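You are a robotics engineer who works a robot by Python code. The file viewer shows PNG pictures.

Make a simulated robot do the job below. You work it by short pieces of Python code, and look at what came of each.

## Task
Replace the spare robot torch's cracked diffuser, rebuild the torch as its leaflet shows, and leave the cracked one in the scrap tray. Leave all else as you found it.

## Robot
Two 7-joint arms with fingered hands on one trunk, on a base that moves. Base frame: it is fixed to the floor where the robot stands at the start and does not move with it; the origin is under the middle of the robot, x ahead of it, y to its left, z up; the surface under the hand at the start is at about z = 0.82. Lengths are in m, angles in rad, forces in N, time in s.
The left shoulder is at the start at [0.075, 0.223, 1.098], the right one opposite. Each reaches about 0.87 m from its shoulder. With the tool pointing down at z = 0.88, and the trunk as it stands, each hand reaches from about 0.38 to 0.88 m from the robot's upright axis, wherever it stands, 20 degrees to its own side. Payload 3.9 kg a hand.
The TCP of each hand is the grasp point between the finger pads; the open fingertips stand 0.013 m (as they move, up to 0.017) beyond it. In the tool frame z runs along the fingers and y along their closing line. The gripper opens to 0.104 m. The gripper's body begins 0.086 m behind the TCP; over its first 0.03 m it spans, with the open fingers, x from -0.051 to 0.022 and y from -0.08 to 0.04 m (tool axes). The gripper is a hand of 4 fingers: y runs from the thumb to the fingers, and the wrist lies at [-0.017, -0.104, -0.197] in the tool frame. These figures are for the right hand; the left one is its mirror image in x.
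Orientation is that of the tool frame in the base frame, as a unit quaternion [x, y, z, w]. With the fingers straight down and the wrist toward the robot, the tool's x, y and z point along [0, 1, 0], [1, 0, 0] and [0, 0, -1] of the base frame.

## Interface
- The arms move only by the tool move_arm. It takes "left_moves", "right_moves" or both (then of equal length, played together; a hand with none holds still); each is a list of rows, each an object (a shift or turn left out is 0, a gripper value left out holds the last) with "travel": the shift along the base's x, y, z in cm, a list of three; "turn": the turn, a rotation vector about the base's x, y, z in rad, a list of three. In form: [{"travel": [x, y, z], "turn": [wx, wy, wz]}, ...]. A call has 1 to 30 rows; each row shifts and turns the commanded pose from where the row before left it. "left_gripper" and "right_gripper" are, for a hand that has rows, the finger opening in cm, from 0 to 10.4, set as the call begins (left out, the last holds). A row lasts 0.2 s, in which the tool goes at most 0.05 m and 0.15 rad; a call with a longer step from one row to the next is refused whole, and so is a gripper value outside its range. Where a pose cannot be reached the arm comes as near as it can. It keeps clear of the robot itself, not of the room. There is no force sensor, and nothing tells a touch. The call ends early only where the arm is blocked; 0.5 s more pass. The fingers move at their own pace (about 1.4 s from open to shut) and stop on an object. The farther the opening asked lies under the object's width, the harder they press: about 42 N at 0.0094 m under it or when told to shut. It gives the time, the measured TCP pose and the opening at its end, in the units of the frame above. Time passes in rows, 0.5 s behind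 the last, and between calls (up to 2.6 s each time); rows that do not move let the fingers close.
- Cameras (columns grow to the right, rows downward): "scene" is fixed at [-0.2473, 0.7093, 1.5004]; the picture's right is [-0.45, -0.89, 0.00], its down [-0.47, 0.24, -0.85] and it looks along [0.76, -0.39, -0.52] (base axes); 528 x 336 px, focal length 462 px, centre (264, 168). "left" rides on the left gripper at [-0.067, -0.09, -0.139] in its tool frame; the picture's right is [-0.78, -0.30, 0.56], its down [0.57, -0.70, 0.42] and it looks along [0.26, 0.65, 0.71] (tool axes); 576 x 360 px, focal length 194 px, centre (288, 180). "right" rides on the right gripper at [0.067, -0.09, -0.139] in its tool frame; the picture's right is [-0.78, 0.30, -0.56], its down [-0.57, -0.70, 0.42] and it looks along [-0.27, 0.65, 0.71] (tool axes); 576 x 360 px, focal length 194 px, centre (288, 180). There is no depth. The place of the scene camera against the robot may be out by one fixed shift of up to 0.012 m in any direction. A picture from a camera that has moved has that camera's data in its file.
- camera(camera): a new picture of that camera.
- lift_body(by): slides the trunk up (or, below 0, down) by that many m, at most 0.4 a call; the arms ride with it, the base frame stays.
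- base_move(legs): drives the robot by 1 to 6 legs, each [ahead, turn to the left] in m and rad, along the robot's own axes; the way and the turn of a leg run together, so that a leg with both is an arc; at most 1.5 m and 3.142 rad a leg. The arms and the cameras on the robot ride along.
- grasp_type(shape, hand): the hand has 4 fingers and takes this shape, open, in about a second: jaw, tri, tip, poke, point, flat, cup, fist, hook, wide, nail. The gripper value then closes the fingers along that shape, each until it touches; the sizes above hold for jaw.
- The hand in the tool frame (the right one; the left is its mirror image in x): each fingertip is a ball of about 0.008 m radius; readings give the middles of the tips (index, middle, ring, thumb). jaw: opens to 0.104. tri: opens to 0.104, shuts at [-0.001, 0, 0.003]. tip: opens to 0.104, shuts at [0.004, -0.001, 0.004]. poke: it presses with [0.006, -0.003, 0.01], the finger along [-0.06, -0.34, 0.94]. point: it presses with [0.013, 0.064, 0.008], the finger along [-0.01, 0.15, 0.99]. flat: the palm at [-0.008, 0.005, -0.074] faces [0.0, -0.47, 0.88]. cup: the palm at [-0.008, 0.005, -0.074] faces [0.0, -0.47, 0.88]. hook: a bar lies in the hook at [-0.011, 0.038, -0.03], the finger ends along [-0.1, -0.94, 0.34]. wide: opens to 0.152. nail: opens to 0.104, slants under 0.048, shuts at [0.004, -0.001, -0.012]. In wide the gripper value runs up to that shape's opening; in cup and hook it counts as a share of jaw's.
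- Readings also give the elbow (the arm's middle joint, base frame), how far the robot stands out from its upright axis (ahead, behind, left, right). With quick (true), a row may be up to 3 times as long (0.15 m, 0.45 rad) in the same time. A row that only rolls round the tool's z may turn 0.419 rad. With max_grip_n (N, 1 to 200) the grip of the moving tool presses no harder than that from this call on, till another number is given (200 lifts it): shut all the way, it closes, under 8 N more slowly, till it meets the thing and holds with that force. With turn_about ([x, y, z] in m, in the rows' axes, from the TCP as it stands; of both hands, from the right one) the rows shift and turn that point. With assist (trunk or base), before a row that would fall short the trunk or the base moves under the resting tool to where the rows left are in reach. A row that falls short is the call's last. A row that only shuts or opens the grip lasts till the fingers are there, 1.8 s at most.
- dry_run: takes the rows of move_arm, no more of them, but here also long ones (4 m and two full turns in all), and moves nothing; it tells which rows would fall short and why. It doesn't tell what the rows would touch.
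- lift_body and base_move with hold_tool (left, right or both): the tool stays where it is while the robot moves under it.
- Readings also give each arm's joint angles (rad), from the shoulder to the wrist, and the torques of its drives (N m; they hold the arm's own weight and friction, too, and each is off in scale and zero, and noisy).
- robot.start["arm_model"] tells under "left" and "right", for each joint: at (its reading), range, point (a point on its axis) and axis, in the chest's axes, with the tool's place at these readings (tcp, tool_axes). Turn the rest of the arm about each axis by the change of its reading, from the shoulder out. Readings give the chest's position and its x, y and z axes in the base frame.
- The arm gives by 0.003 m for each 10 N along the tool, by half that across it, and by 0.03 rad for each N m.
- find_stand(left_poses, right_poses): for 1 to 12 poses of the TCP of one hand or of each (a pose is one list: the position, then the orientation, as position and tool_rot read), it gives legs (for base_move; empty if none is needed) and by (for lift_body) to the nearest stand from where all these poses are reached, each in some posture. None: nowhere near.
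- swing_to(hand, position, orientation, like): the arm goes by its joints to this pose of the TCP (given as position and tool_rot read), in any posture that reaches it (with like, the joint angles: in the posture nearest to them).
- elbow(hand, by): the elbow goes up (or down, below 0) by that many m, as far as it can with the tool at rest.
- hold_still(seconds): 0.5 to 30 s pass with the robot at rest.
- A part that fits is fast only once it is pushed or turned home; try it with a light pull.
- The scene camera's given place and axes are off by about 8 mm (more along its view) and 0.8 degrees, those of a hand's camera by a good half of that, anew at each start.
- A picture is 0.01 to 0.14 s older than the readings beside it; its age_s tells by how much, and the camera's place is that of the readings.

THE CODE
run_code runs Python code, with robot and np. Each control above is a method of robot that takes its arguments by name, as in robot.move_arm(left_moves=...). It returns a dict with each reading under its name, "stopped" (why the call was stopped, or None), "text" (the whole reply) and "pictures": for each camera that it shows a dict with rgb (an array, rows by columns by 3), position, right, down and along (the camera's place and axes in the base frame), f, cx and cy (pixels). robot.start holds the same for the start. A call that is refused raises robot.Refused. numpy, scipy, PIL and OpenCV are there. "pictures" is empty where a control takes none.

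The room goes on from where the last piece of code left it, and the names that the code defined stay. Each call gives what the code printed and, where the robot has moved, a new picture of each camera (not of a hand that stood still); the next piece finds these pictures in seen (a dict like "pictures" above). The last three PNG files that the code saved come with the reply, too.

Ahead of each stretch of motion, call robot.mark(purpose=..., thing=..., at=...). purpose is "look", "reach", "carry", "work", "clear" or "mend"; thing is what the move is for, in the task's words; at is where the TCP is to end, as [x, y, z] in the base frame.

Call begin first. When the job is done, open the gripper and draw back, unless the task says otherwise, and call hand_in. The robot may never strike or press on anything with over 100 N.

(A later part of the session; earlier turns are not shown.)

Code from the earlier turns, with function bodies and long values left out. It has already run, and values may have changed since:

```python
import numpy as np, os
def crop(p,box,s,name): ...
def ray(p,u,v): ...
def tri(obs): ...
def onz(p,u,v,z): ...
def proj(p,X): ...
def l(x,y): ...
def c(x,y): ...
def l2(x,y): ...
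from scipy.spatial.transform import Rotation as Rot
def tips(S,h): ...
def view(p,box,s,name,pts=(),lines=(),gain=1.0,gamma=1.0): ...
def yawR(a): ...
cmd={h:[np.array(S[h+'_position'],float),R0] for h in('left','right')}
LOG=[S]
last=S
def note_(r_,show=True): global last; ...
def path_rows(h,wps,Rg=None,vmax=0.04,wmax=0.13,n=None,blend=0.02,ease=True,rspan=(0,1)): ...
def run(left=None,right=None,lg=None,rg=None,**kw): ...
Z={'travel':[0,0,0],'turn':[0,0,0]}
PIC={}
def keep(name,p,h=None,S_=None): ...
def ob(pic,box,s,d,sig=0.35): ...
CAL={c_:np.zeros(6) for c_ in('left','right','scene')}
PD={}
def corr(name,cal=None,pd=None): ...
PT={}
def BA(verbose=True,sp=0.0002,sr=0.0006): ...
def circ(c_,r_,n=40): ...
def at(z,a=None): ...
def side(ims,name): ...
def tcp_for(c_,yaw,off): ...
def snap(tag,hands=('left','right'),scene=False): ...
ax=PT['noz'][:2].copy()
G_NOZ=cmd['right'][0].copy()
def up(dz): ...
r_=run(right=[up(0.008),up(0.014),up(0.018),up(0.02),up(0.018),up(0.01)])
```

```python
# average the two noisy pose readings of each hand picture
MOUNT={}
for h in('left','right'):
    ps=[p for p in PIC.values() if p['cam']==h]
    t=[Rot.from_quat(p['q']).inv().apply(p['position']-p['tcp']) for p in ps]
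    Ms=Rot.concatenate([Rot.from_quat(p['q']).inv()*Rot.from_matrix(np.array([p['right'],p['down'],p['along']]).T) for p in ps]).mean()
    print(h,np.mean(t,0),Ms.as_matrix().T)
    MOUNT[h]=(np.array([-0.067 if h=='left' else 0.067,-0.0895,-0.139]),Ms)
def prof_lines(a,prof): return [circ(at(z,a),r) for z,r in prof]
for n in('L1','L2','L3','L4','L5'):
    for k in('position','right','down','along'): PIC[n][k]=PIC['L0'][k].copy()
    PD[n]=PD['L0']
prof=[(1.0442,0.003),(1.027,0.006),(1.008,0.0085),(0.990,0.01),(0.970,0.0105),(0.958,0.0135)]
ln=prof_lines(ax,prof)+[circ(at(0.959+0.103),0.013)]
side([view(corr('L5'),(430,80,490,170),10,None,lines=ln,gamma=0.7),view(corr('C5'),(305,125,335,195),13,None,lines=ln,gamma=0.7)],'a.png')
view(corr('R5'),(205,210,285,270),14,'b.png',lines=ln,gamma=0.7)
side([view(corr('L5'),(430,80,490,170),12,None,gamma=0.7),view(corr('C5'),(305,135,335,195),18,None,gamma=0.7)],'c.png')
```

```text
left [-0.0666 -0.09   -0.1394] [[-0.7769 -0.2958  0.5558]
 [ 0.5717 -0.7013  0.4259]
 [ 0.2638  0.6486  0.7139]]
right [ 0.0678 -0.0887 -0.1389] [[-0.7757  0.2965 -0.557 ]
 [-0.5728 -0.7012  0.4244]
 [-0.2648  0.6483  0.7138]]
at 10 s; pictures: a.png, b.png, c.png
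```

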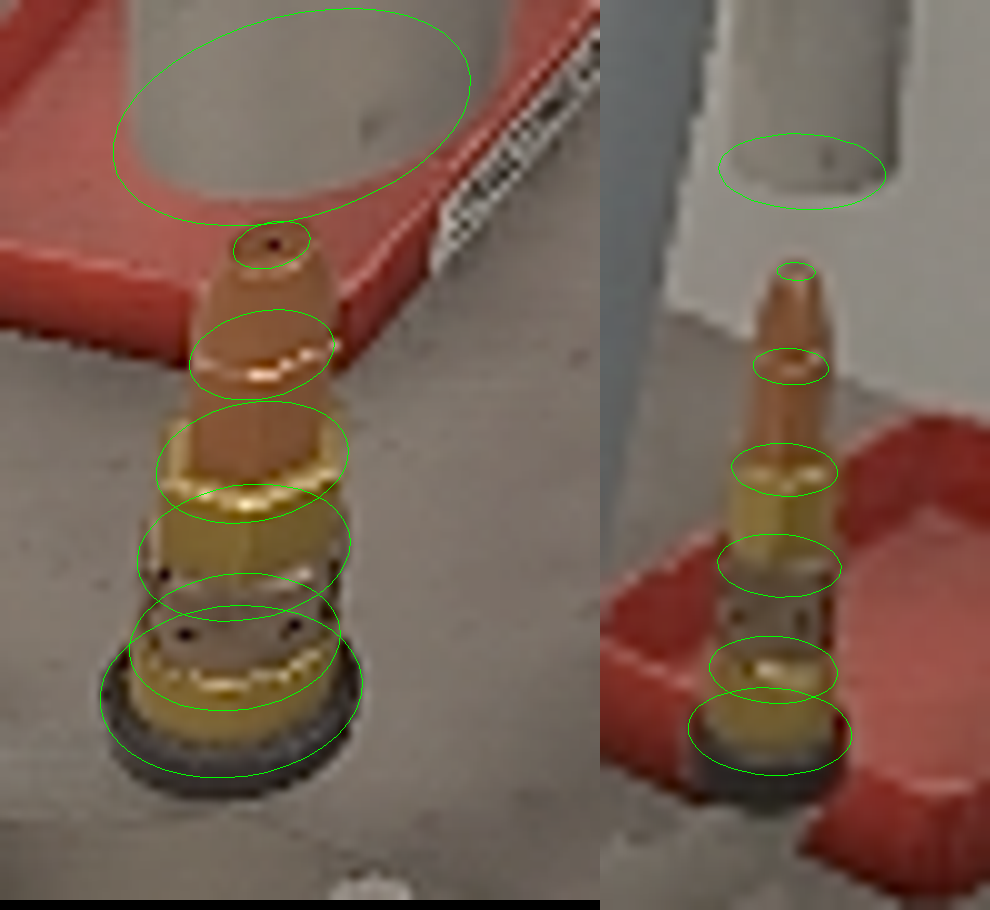

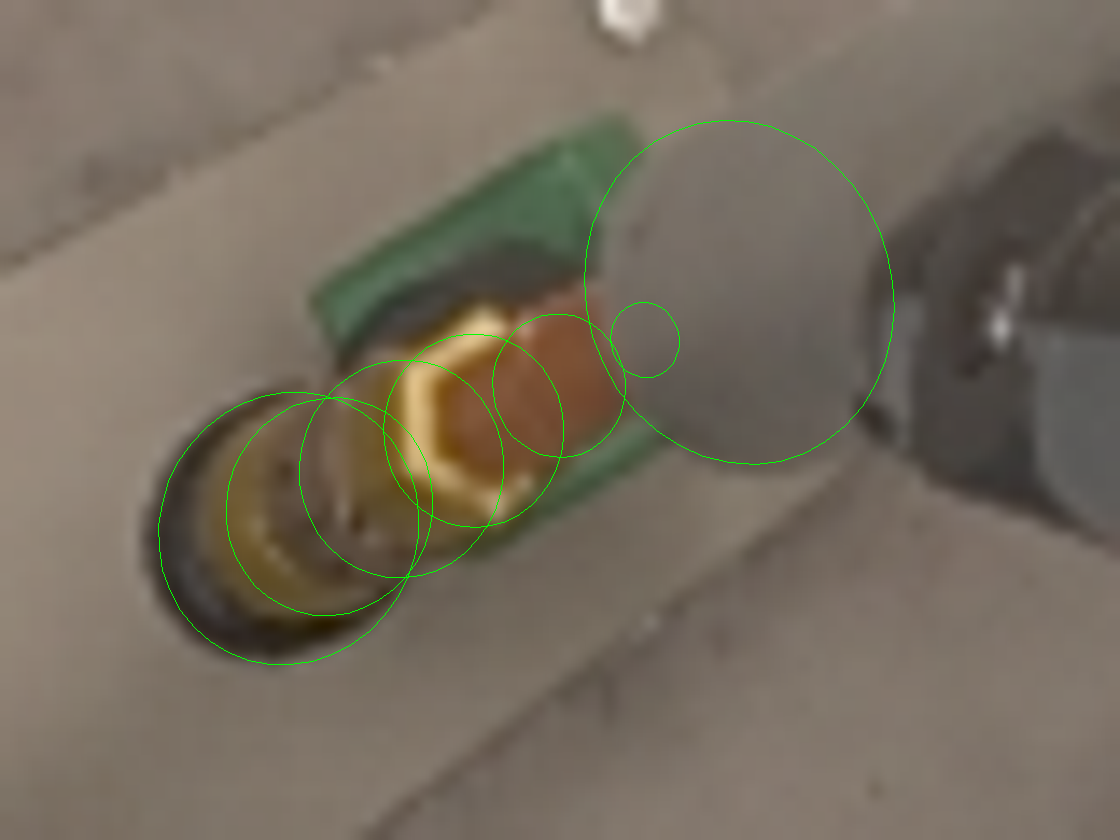

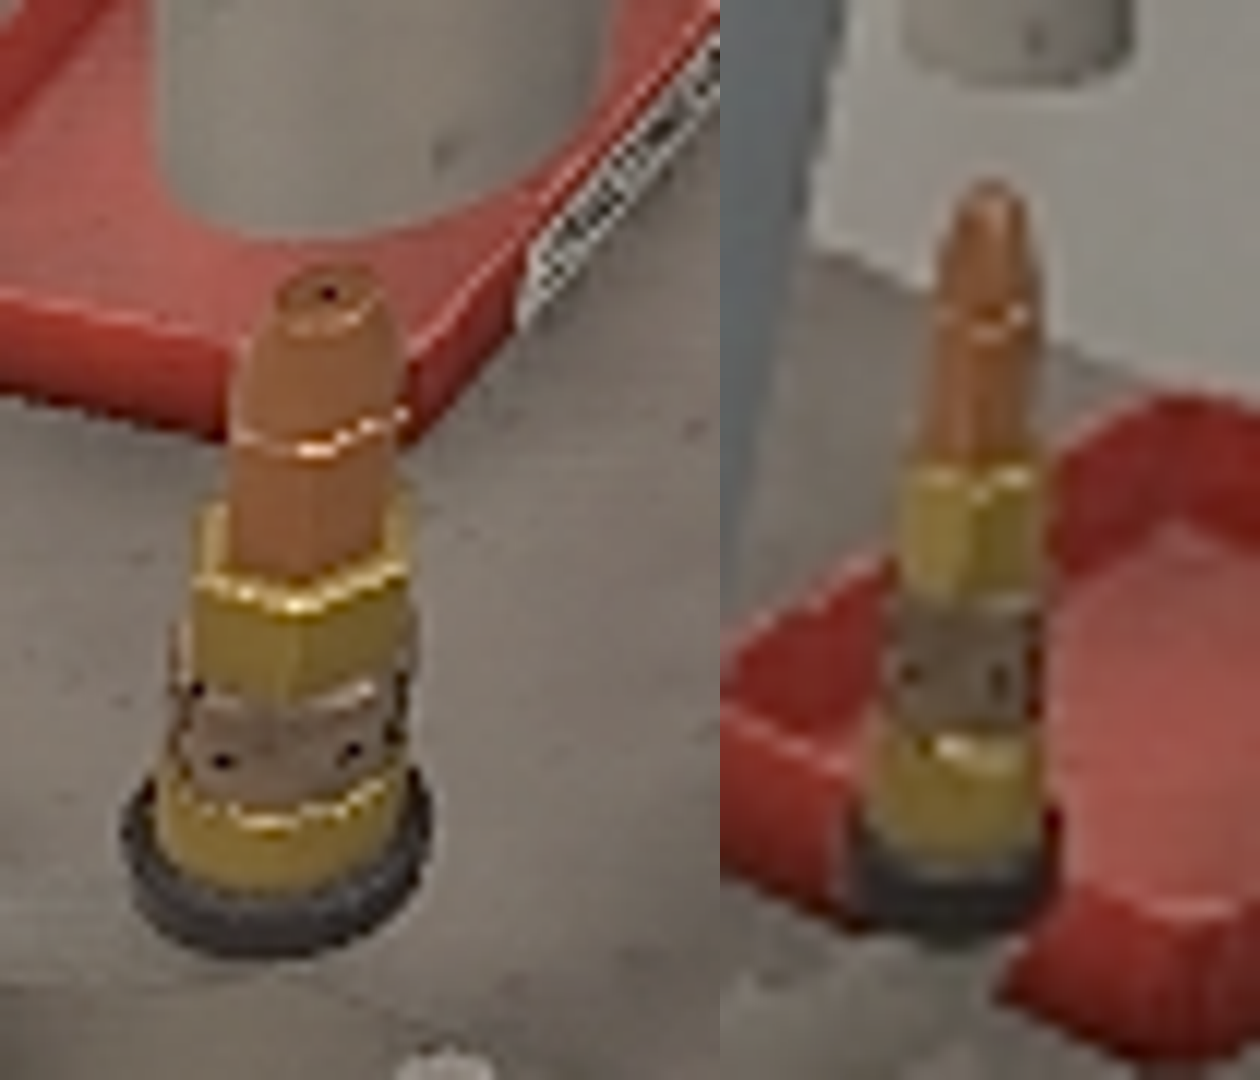

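```python
def campose(h,p,Rm,name='tmp'):
    t,M=MOUNT[h];A=(Rm*M).as_matrix()
    PIC[name]=dict(position=np.array(p)+Rm.apply(t),right=A[:,0],down=A[:,1],along=A[:,2],f=194.4,cx=288.,cy=180.,cam=h)
    q=corr(name);del PIC[name];return q
for yaw in(0.7,0.85,1.0):
  for p_ in([0.52,-0.01,1.07],[0.50,0.0,1.05],[0.52,0.0,1.03]):
    q=campose('right',p_,yawR(yaw))
    print(yaw,p_,q['position'],[np.round(proj(q,X)) for X in(at(0.96),at(1.01),at(1.045),at(1.09),PT['h1'],PT['dif'])],'px/mm',np.linalg.norm(proj(q,at(1.01)+[0.001,0,0])-proj(q,at(1.01))).round(2))
for yaw in(0.85,1.0):
    rr=path_rows('right',[[0.46,0.16,1.118],[0.51,0.0,1.05]],yawR(yaw),blend=0.05)
    lr=path_rows('left',[[0.451,0.217,1.085]],yawR(-0.19),n=len(rr))
    print(robot.dry_run(left_moves=lr,right_moves=rr)['text'])
```

```text
0.7 [0.52, -0.01, 1.07] [ 0.4138 -0.019   1.2043] [array([129.,  91.]), array([127.,  57.]), array([126.,  26.]), array([124., -30.]), array([70., 67.]), array([32., 12.])] px/mm 1.18
0.7 [0.5, 0.0, 1.05] [ 0.3938 -0.009   1.1843] [array([150.,  88.]), array([152.,  53.]), array([155.,  20.]), array([159., -37.]), array([85., 64.]), array([48.,  9.])] px/mm 1.12
0.7 [0.52, 0.0, 1.03] [ 0.4138 -0.009   1.1643] [array([130.,  72.]), array([128.,  28.]), array([127., -14.]), array([125., -93.]), array([64., 50.]), array([ 22., -11.])] px/mm 1.4
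0.85 [0.52, -0.01, 1.07] [ 0.4163 -0.0348  1.2043] [array([159.,  90.]), array([162.,  60.]), array([165.,  32.]), array([170., -15.]), array([113.,  68.]), array([91., 21.])] px/mm 1.01
0.85 [0.5, 0.0, 1.05] [ 0.3963 -0.0248  1.1843] [array([178.,  89.]), array([184.,  57.]), array([190.,  29.]), array([200., -20.]), array([127.,  66.]), array([105.,  19.])] px/mm 0.97
0.85 [0.52, 0.0, 1.03] [ 0.4163 -0.0248  1.1643] [array([162.,  72.]), array([167.,  34.]), array([171.,  -2.]), array([178., -66.]), array([112.,  53.]), array([87.,  2.])] px/mm 1.17
1.0 [0.52, -0.01, 1.07] [ 0.4212 -0.05    1.2043] [array([185.,  92.]), array([192.,  65.]), array([198.,  40.]), array([208.,   1.]), array([150.,  72.]), array([139.,  32.])] px/mm 0.87
1.0 [0.5, 0.0, 1.05] [ 0.4012 -0.04    1.1843] [array([202.,  92.]), array([212.,  64.]), array([220.,  39.]), array([233.,  -3.]), array([162.,  72.]), array([150.,  31.])] px/mm 0.86
1.0 [0.52, 0.0, 1.03] [ 0.4212 -0.04    1.1643] [array([190.,  76.]), array([199.,  42.]), array([206.,  11.]), array([220., -42.]), array([151.,  59.]), array([138.,  16.])] px/mm 1.0
every row is in reach
left fingertips at the last pose, as now bent (base frame): [[0.507, 0.193, 1.083], [0.513, 0.215, 1.082], [0.517, 0.239, 1.086], [0.393, 0.227, 1.085]]
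right fingertips at the last pose, as now bent (base frame): [[0.513, 0.016, 1.048], [0.528, 0.005, 1.047], [0.53, -0.022, 1.115], [0.497, -0.013, 1.048]]
right hand would fall short: row 7, 8 (row 7: joint 7 at its end (1 is at the shoulder); short by 0.027 m and 0.017 rad; another posture of the arm reaches the last pose; with assist the robot looks for a place from which the rows are in reach)
left fingertips at the last pose, as now bent (base frame): [[0.507, 0.193, 1.083], [0.513, 0.215, 1.082], [0.517, 0.239, 1.086], [0.393, 0.227, 1.085]]
right fingertips at the last pose, as now bent (base frame): [[0.51, 0.016, 1.048], [0.527, 0.007, 1.047], [0.533, -0.019, 1.115], [0.499, -0.015, 1.048]]
at 10 s; pictures: scene
```

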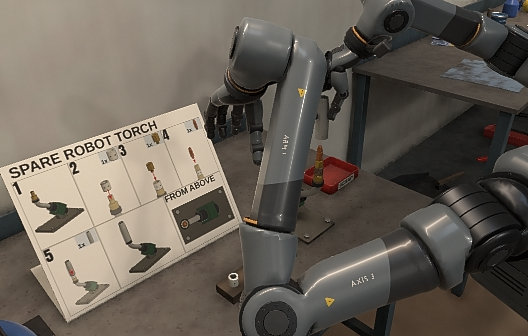

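```python
robot.mark(purpose='reach',thing='contact tip (right hand takes the nozzle aside)',at=[0.451,0.217,1.028])
r_=note_(robot.grasp_type(shape='tip',hand='left'));print(r_['left_fingertips'])
YL=-0.19
rr=path_rows('right',[[0.458,0.17,1.118],[0.52,0.0,1.085]],yawR(0.78),blend=0.05,n=8)
lr=[Z]+path_rows('left',[[0.451,0.217,1.085]],yawR(YL),n=8)
r_=run(left=lr,right=rr,lg=2.6);print(r_['left_fingertips'],r_['left_joint angles'],r_['right_fingertips'],r_['right_joint angles'])
snap('6',scene=True)
```

```text
# 7 t 11.2 stopped None pics []
  left [0.4108, 0.4086, 1.116] err mm [ 1.1 -0.8  1.5] rot [0.001 0.001 0.   ] w 0.0981 elbow [0.1363, 0.4939, 1.009]
  right [0.4503, 0.2163, 1.1161] err mm [-0.1 -0.5  1.1] rot [-0.001 -0.002  0.001] w 0.0142 elbow [0.3646, -0.198, 1.2016]
[[-0.012, 0.0577, 0.0028], [0.0108, -0.0031, -0.0442], [0.0302, -0.0075, -0.0511], [-0.0003, -0.0599, 0.0012]]
# 8 t 13.5 stopped None pics []
  left [0.4511, 0.2155, 1.0852] err mm [ 0.1 -1.5  0.2] rot [0.001 0.006 0.003] w 0.0262 elbow [0.0899, 0.483, 1.2309]
  right [0.5205, 0.0005, 1.0846] err mm [ 0.5  0.5 -0.4] rot [-0.002 -0.004  0.   ] w 0.0136 elbow [0.3343, -0.3752, 1.1506]
[[-0.0088, 0.02, 0.0038], [0.0113, -0.0042, -0.0461], [0.0298, -0.0076, -0.0536], [-0.0001, -0.0219, 0.0035]] [0.332, 2.002, 0.225, 2.426, 1.801, -1.133, 0.855] [[0.0076, 0.0127, 0.0046], [-0.0107, 0.0161, 0.0035], [-0.03, -0.0041, -0.0638], [-0.0001, -0.0174, 0.0024]] [1.443, 0.972, -0.834, 1.691, -1.595, 1.353, -2.875]
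L6 cam in tool [-0.066  -0.0895 -0.1402] [0.265  0.6482 0.7139] [-0.7752 -0.2971  0.5575] age 0.02
R6 cam in tool [ 0.0667 -0.0903 -0.1381] [-0.2639  0.6477  0.7147] [-0.7771  0.2962 -0.5554] age 0.049
at 14 s; pictures: scene, right, left
```

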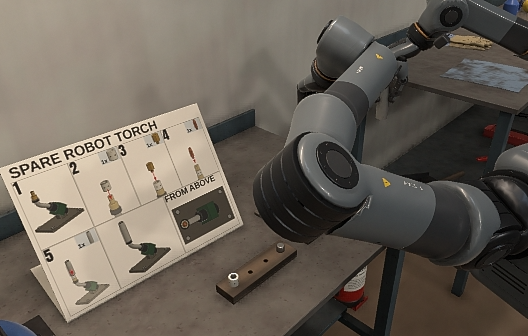

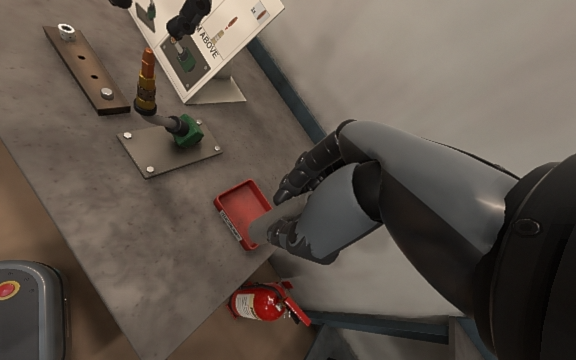

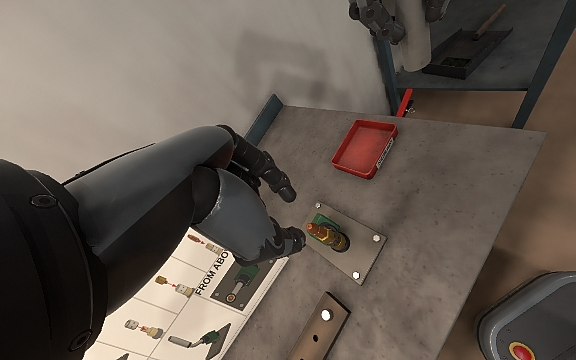

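```python
TT=[list(t)+[0.007] for t in tips(last,'left')]
view(corr('L6'),(250,160,400,345),7,'a.png',TT,gamma=0.8)
view(corr('R6'),(35,0,235,185),7,'b.png',TT,gamma=0.8)
view(corr('C6'),(205,225,315,315),10,'c.png',gamma=0.8)
```

```text
at 14 s; pictures: a.png, b.png, c.png
```

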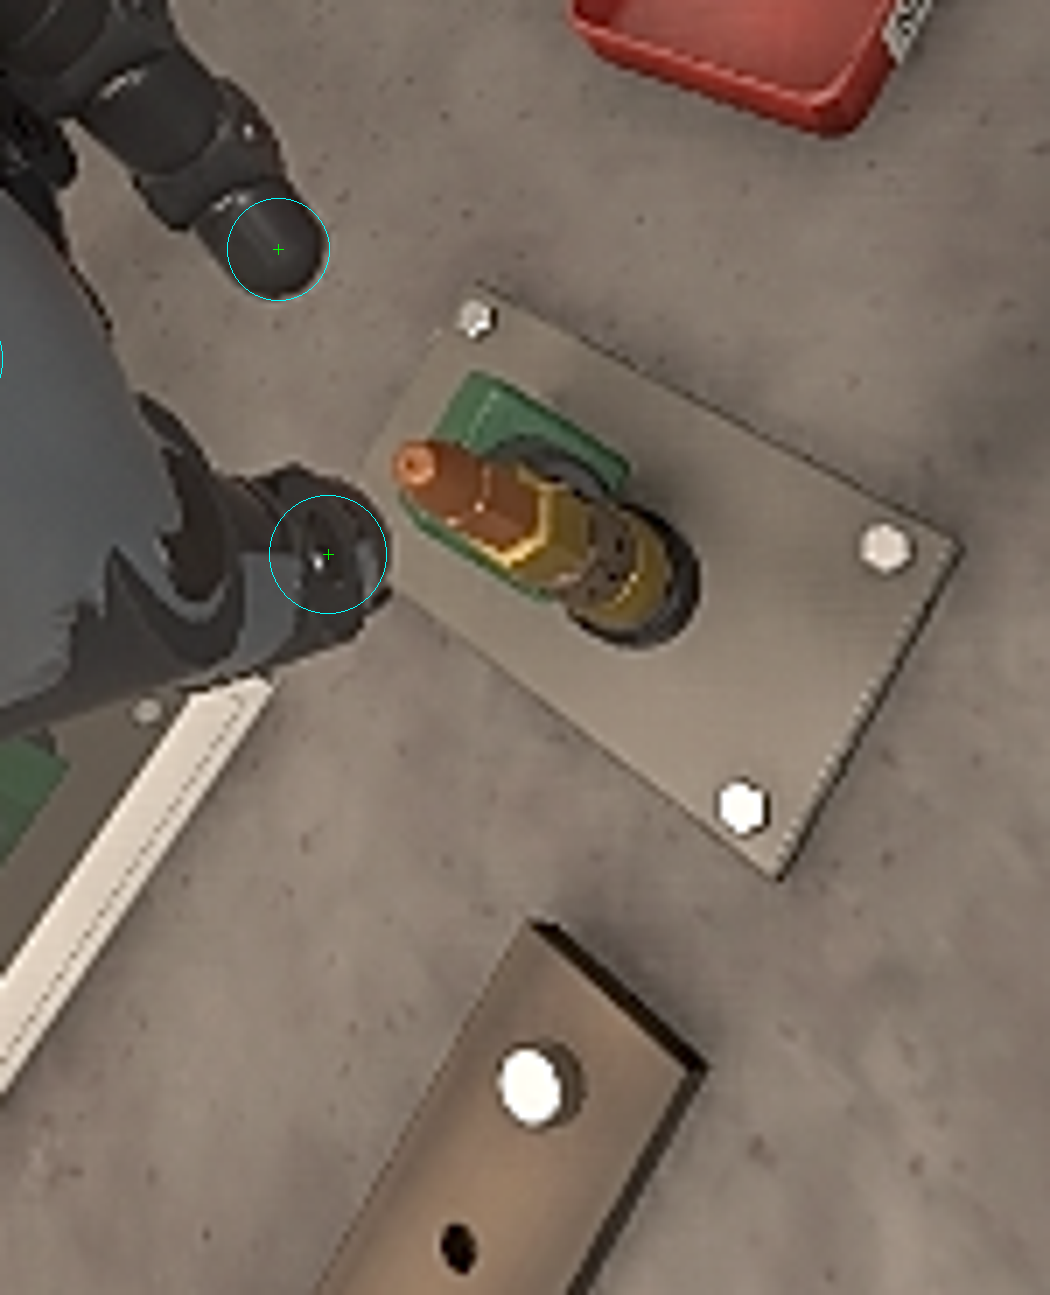

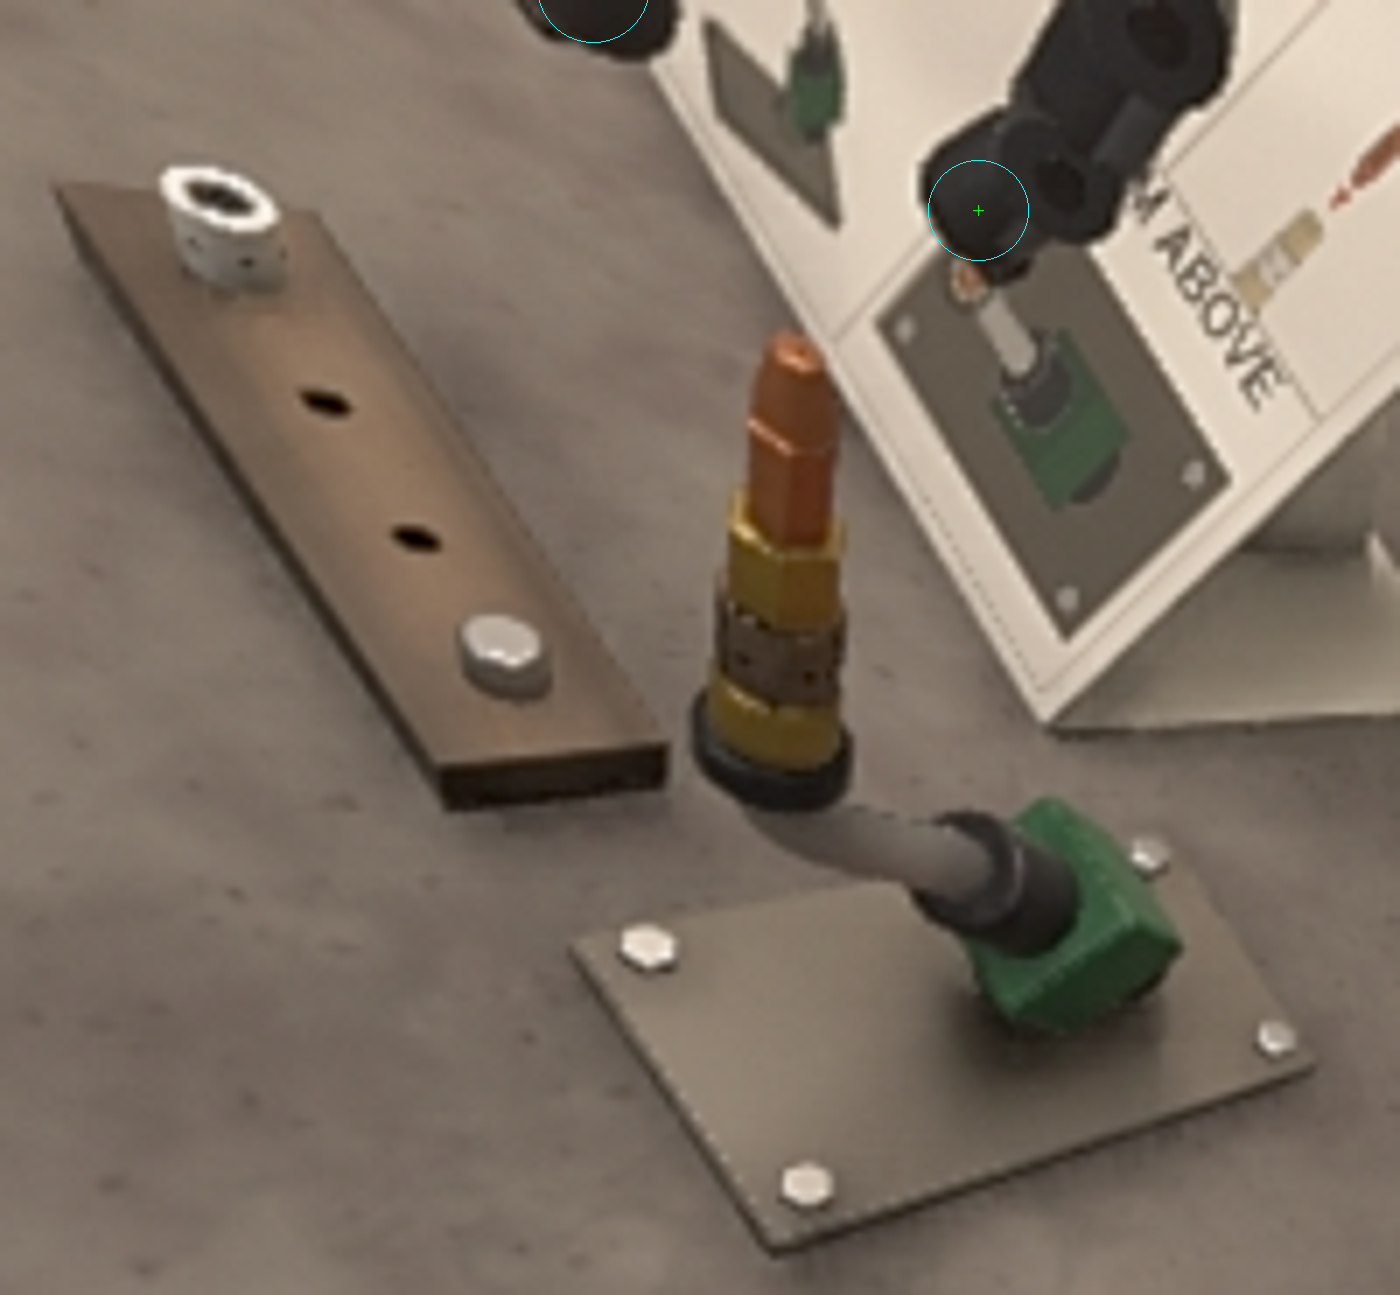

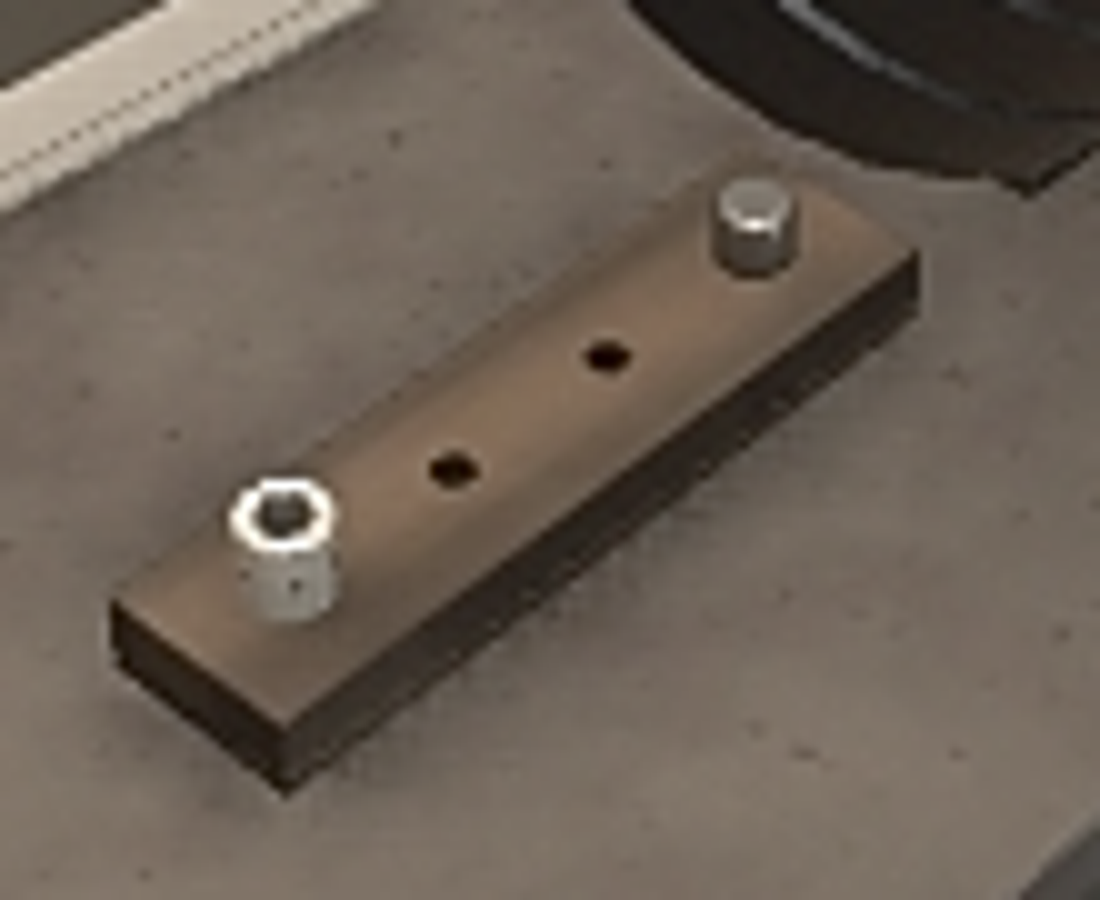

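```python
def smooth(name):
    p=PIC[name]
    if p.get('sm'):return
    t,M=MOUNT[p['cam']];Rq=Rot.from_quat(p['q']);A=Rot.from_matrix(np.array([p['right'],p['down'],p['along']]).T)
    Rm=Rot.concatenate([Rq,A*M.inv()]).mean()
    tcp=0.5*(p['tcp']+p['position']-Rm.apply(t))
    p['tcp_s']=tcp;p['R_s']=Rm
    p['position']=tcp+Rm.apply(t);p['right'],p['down'],p['along']=(Rm*M).as_matrix().T;p['sm']=True
for n in('L0','R0','R1','R2','R5','L6','R6'):smooth(n)
ob('L6',(250,160),7,dict(bNL=(742,807),bNR=(885,548),bFR=(476,317),peg=(530,1087),h1=(459,1248),tip=(414,464)),0.25)
ob('L6',(250,160),7,dict(kNR=(698,1073),kFR=(530,922),pNL=(775,878),pNR=(955,543)),0.7)
ob('R6',(35,0),7,dict(bNL=(648,946),bNR=(807,1184),bFR=(1275,1037),bFL=(1147,853),peg=(502,642),h1=(416,539),h2=(326,403),dif=(219,198),tip=(794,350)),0.25)
ob('R6',(35,0),7,dict(kNR=(440,768),kFR=(668,742),kFL=(316,211),kNL=(54,184),leaf=(1045,725),pNL=(570,943),pNR=(775,1247)),0.7)
ob('C6',(205,225),10,dict(peg=(754,205),h1=(607,357),h2=(454,470),dif=(282,514)),0.25)
ob('C6',(205,225),10,dict(kNR=(920,248),kFL=(110,600),kNL=(285,730)),0.5)
BA(sp=0.0005,sr=0.0012)
ax=PT['tip'][:2].copy()
def hexa(c_,R_,a0): return [np.array(c_)+[R_*np.cos(a),R_*np.sin(a),0] for a in np.radians(a0+60*np.arange(7))]
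zt=PT['tip'][2]
ln=[hexa(at(zt-0.013),0.0064,19),hexa(at(zt-0.033),0.0087,19),circ(at(zt-0.051),0.01),circ(at(zt-0.070),0.0105)]
side([view(corr('L6'),(300,215,355,260),14,None,lines=ln,gamma=0.7),view(corr('R6'),(125,40,165,120),14,None,lines=ln,gamma=0.7)],'a.png')
```

```text
chi2 57.6802490948712 n 172
left [-0.0005  0.0024  0.0011 -0.003   0.0036  0.0026] +- [0.0011 0.001  0.0013 0.0024 0.0028 0.0022]
right [ 0.0028  0.0043  0.0058 -0.0025  0.0036  0.0006] +- [0.0009 0.0011 0.0012 0.0024 0.0023 0.002 ]
scene [ 0.0052  0.0028  0.0085  0.0124 -0.0005  0.0133] +- [0.0039 0.0041 0.0036 0.0043 0.0041 0.0026]
bFL [0.5683 0.2969 0.8338] +- [1.3 1.  1.6]
bFR [0.5933 0.2248 0.8338] +- [1.3 0.9 1.6]
bNL [0.4337 0.2508 0.8338] +- [1.  0.8 1.6]
bNR [0.4585 0.1787 0.8338] +- [1.  0.7 1.6]
dif [0.3689 0.4588 0.8593] +- [1.2 1.1 1.7]
h1 [0.398  0.3733 0.8395] +- [1.1 0.9 1.7]
h2 [0.3832 0.4161 0.8395] +- [1.1 1.  1.7]
kFL [0.3842 0.4901 0.8394] +- [1.4 1.3 1.7]
kFR [0.4438 0.3145 0.8394] +- [1.2 1.  1.7]
kNL [0.3376 0.4733 0.8394] +- [1.3 1.3 1.7]
kNR [0.3965 0.2982 0.8394] +- [1.1 0.9 1.7]
leaf [0.5493 0.3542 0.8245] +- [1.7 1.8 2.9]
noz [0.452  0.2161 1.0458] +- [1.  0.7 1.2]
pNL [0.4188 0.256  0.8259] +- [1.1 1.  2. ]
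pNR [0.4506 0.1651 0.8259] +- [1.1 0.9 2. ]
peg [0.4127 0.3306 0.8521] +- [1.  0.9 1.6]
tFL [0.6441 0.1326 0.8488] +- [2.7 1.6 3.9]
tFR [0.6909 0.0131 0.8441] +- [3.6 2.7 4.6]
tNR [ 0.5983 -0.017   0.8479] +- [2.5 2.6 4.1]
tip [0.452  0.2162 1.043 ] +- [1.  0.7 1.2]
at 14 s; pictures: a.png
```

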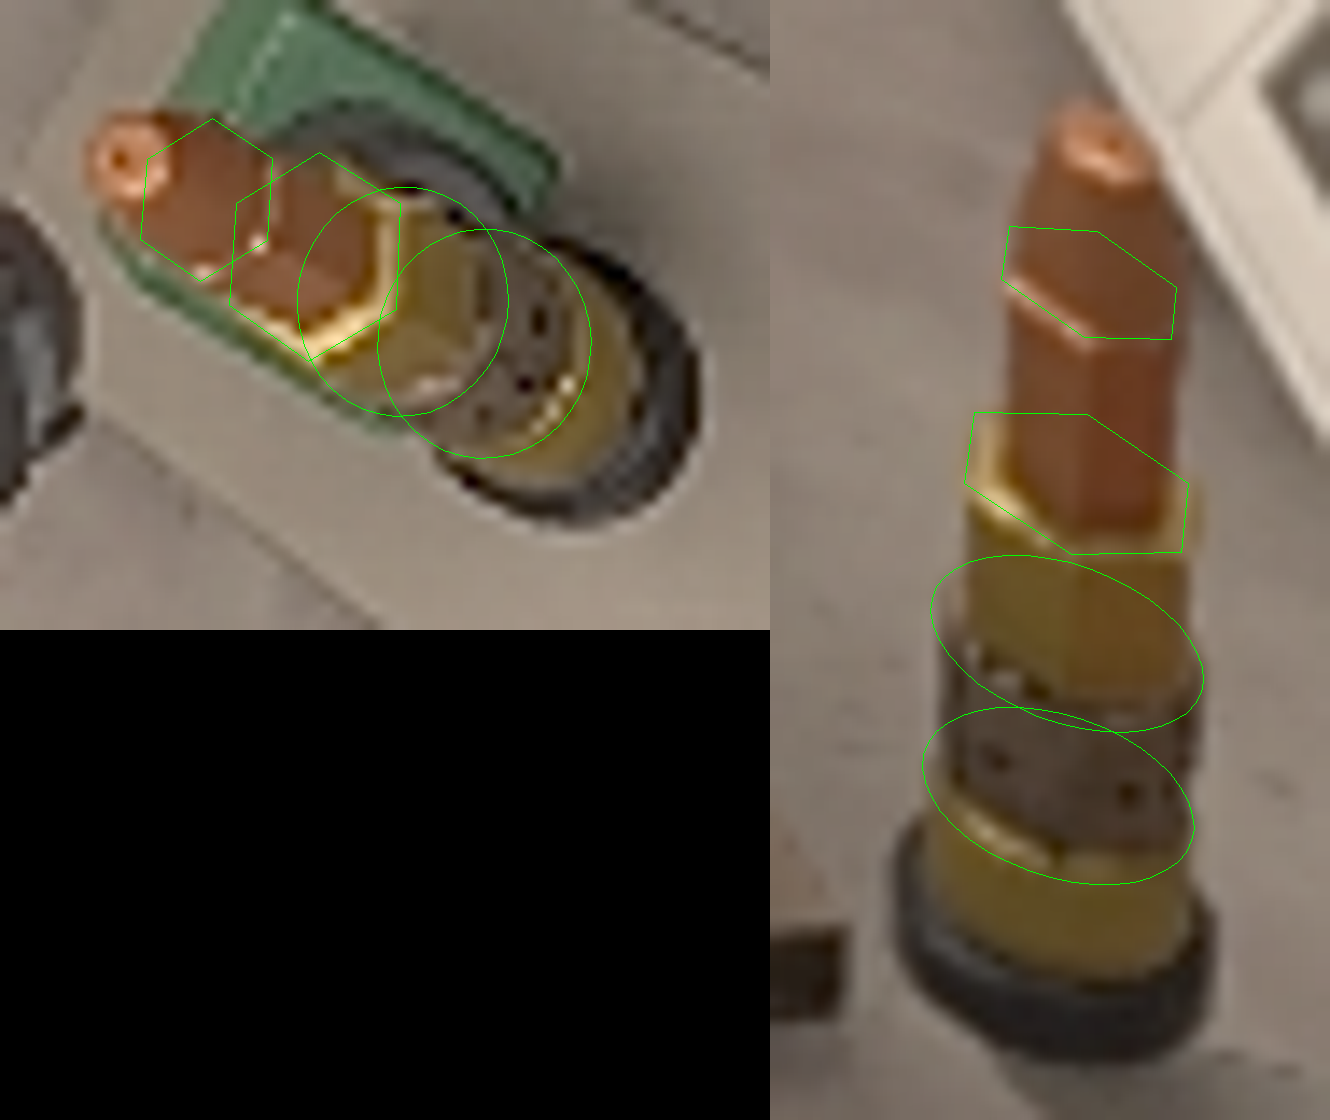

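```python
YL=0.135
g=tcp_for(at(1.0265),YL,[-0.0039,-0.0008]);print(g)
r_=run(left=path_rows('left',[g+[0,0,0.03],g],yawR(YL),vmax=0.018,rspan=(0,0.7)));print(r_['left_fingertips'],r_['left_joint angles'])
def snap(tag,hands=('left','right'),scene=False):
    for h in hands:
        n=h[0].upper()+tag
        p=dict(robot.camera(camera=h)['pictures'][h])
        for k in('position','right','down','along'):p[k]=np.array(p[k],float)
        p.update(cam=h,tcp=np.array(last[h+'_position']),q=np.array(last[h+'_tool_rot']),tips=np.array(last[h+'_fingertips']),cmd=(cmd[h][0].copy(),cmd[h][1]))
        PIC[n]=p;smooth(n)
        print(n,'tcp_s',p['tcp_s'],'-cmd',np.round((p['tcp_s']-cmd[h][0])*1e3,1),(p['R_s']*cmd[h][1].inv()).as_rotvec())
    if scene: keep('C'+tag,robot.camera(camera='scene')['pictures']['scene'],'scene')
def same(n,ref):
    for k in('position','right','down','along'): PIC[n][k]=PIC[ref][k].copy()
    PD[n]=PD[ref]
def tipsw(n): p=PIC[n];return p['tcp_s']+PD.get(n,np.zeros(6))[:3]+p['R_s'].apply(p['tips'])
snap('7');same('R7','R6')
TT=[list(t)+[0.007] for t in tipsw('L7')]+[PT[k] for k in('bNL','bNR','bFR','bFL','peg','h1','h2','tip')]
view(corr('L7'),(250,160,400,290),8,'a.png',TT,gamma=0.7)
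view(corr('R7'),(85,10,215,180),7,'b.png',TT,gamma=0.7)
```

```text
[0.4522 0.2202 1.0265]
# 9 t 15.0 stopped None pics []
  left [0.4531, 0.2186, 1.0274] err mm [ 0.9 -1.6  0.9] rot [ 0.004  0.002 -0.001] w 0.0262 elbow [0.1031, 0.4762, 1.2304]
  right [0.5205, 0.0, 1.0848] err mm [ 0.5 -0.  -0.2] rot [ 0.    -0.004  0.   ] w 0.0138 elbow [0.3328, -0.3727, 1.1499]
[[-0.0088, 0.02, 0.0038], [0.0113, -0.0042, -0.0461], [0.0298, -0.0076, -0.0536], [-0.0001, -0.0219, 0.0035]] [-0.237, 2.033, 0.62, 2.513, 1.489, -1.192, 1.335]
L7 tcp_s [0.4524 0.2191 1.0277] -cmd [ 0.1 -1.   1.2] [ 0.0052  0.0013 -0.0012]
R7 tcp_s [0.5202 0.0005 1.0848] -cmd [ 0.2  0.5 -0.2] [ 0.0011 -0.0038  0.0008]
at 15 s; pictures: scene, left, a.png, b.png
```

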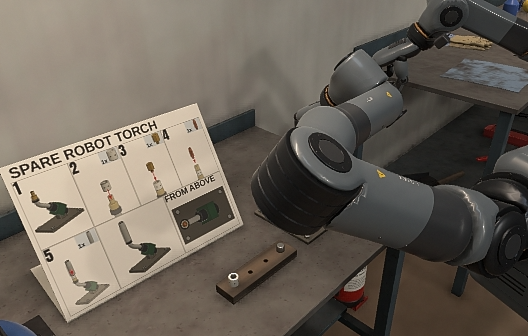

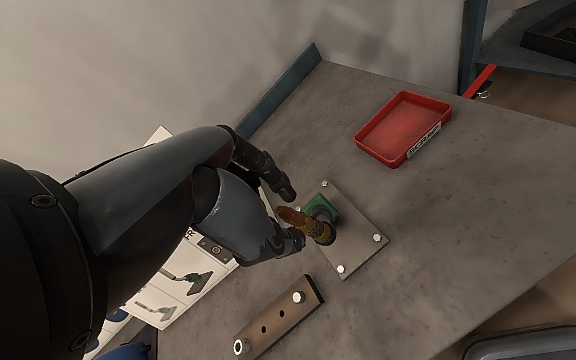

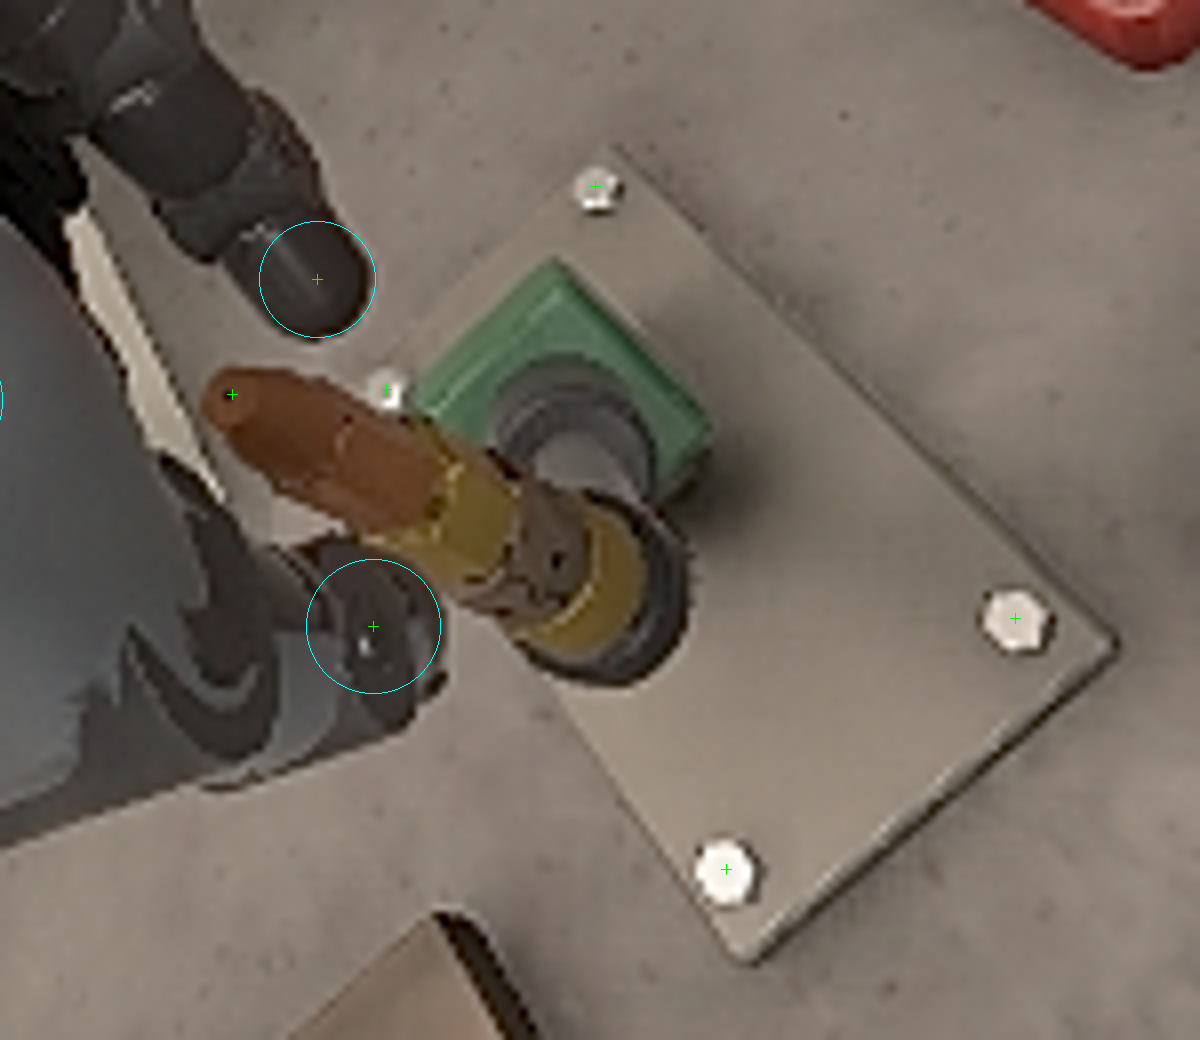

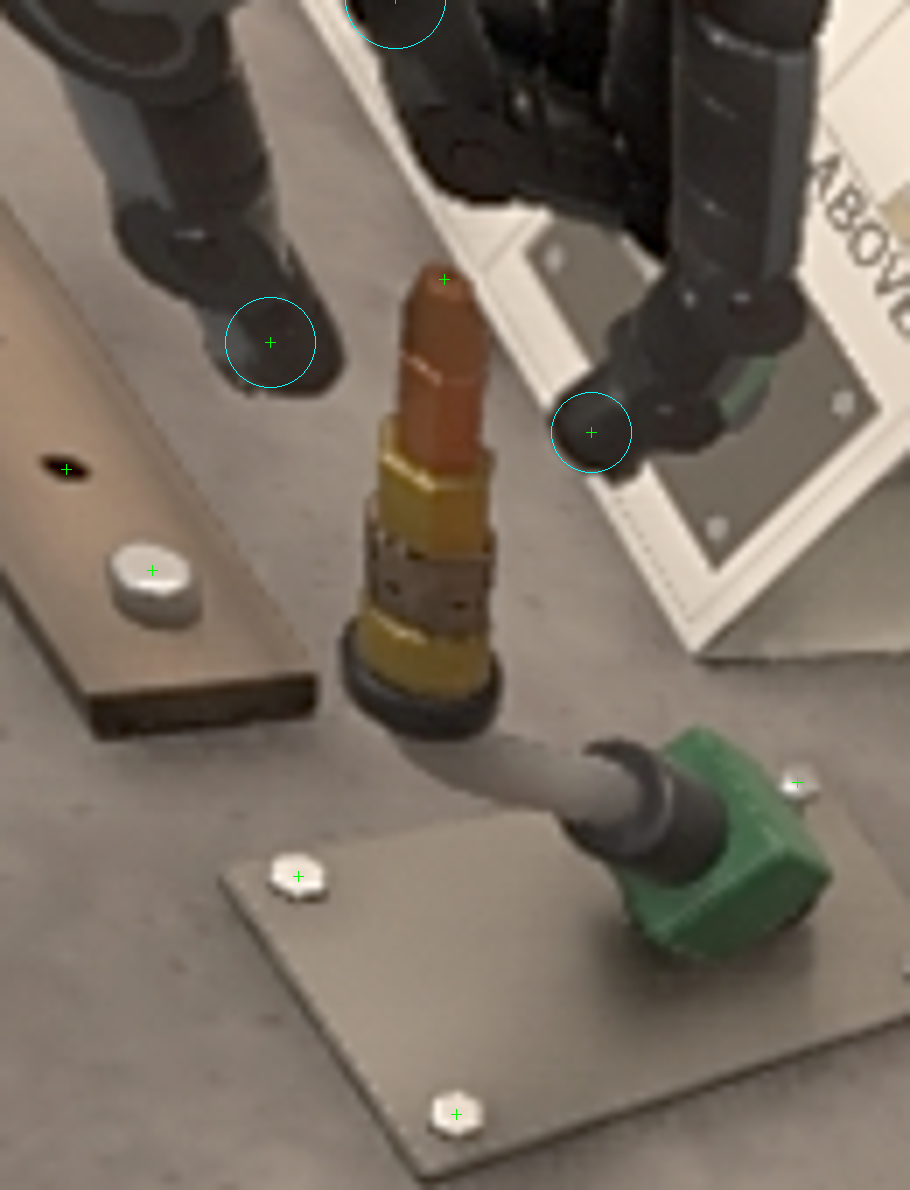

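```python
ob('L7',(250,160),8,dict(bNL=(726,872),bNR=(1016,621),bFR=(598,190),tip=(230,400)),0.25)
BA(verbose=False,sp=0.0005,sr=0.0012)
def intool(n,X):
    p=PIC[n];pd=PD.get(n,np.zeros(6));Rm=Rot.from_rotvec(pd[3:])*p['R_s']
    tcp=p['position']+pd[:3]-Rm.apply(MOUNT[p['cam']][0])
    return Rm.inv().apply(np.array(X)-tcp)
ax=PT['tip'][:2].copy()
print(PT['tip'],intool('L7',at(1.0228)),PD['L7'],CAL['left'])
c0=cmd['left'][0]
def tr(p): return list(map(float,(np.array(p))*100))
print(robot.dry_run(left_moves=[{'travel':[0,0,3]},{'travel':tr(PT['h1']+[0,0,0.06]-c0-[0,0,0.03])},{'travel':[0,0,-4.5]}])['text'])
for y in(-0.19,-0.72):
    print(robot.dry_run(left_moves=[{'travel':[0,0,1],'turn':[0,0,y-YL]},{'travel':[0,0,-5.5]}])['text'])
```

```text
[0.4517 0.2161 1.0432] [-0.0028 -0.0013  0.0049] [ 0.0002 -0.0001  0.0001  0.0002 -0.0004  0.0001] [-0.0002  0.0022  0.0009 -0.0029  0.0029  0.0027]
left hand would fall short: row 2, 3 (row 2: joint 1, 4 at its end (1 is at the shoulder); short by 0.18 m and 0.0 rad; another posture of the arm reaches the last pose; with assist the robot looks for a place from which the rows are in reach)
left fingertips at the last pose, as now bent (base frame): [[0.42, 0.366, 0.851], [0.393, 0.382, 0.901], [0.388, 0.401, 0.909], [0.377, 0.369, 0.852]]
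every row is in reach
left fingertips at the last pose, as now bent (base frame): [[0.471, 0.206, 0.978], [0.451, 0.23, 1.028], [0.452, 0.25, 1.036], [0.431, 0.223, 0.979]]
every row is in reach
left fingertips at the last pose, as now bent (base frame): [[0.462, 0.199, 0.978], [0.457, 0.23, 1.028], [0.467, 0.246, 1.036], [0.436, 0.233, 0.979]]
at 15 s; pictures: scene
```

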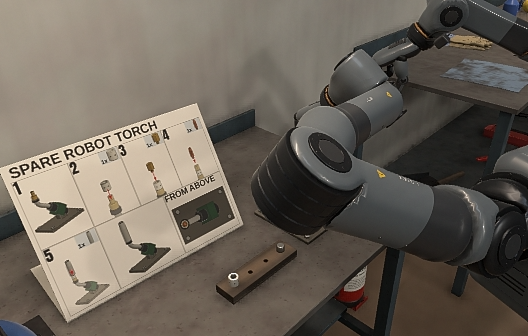

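```python
def trial(wps,yaws):
    sv=[cmd['left'][0].copy(),cmd['left'][1]];rows=[]
    for w,y in zip(wps,yaws):
        rr_=path_rows('left',[w],yawR(y),n=1);rows+=rr_;cmd['left']=[np.array(w),yawR(y)]
    cmd['left']=sv
    return robot.dry_run(left_moves=rows)['text'].split('\n')[0]
for y in(-0.1,-0.25,-0.4,-0.55):
    for k in('h1','h2','dif'):
        X=np.r_[PT[k][:2],0.853]
        print(y,k,trial([at(1.05),[0.42,0.32,1.04],X+[0,0,0.05],X,X+[0,0,0.05],[0.42,0.32,1.04],at(1.05),at(1.0)],[YL,(YL+y)/2,y,y,y,y,-0.19,-0.19])[:150])
for y in(-0.4,-0.8):
    print(trial([at(1.02),[0.56,0.14,0.95],[0.61,0.09,0.85]],[y,y,y]))
```

```text
-0.1 h1 left hand would fall short: row 3, 4, 5, 6 (row 3: joint 1, 4 at its end (1 is at the shoulder); short by 0.112 m and 0.087 rad; another posture of th
-0.1 h2 every row is in reach
-0.1 dif every row is in reach
-0.25 h1 every row is in reach
-0.25 h2 every row is in reach
-0.25 dif every row is in reach
-0.4 h1 every row is in reach
-0.4 h2 every row is in reach
-0.4 dif every row is in reach
-0.55 h1 every row is in reach
-0.55 h2 every row is in reach
-0.55 dif every row is in reach
left hand would fall short: row 3 (row 3: joint 1, 2 at its end (1 is at the shoulder); short by 0.075 m and 0.0 rad; another posture of the arm reaches the last pose; with assist the robot looks for a place from which the rows are in reach)
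left hand would fall short: row 3 (row 3: joint 1, 2 at its end (1 is at the shoulder); short by 0.079 m and 0.0 rad; another posture of the arm reaches the last pose; with assist the robot looks for a place from which the rows are in reach)
at 15 s; pictures: scene
```

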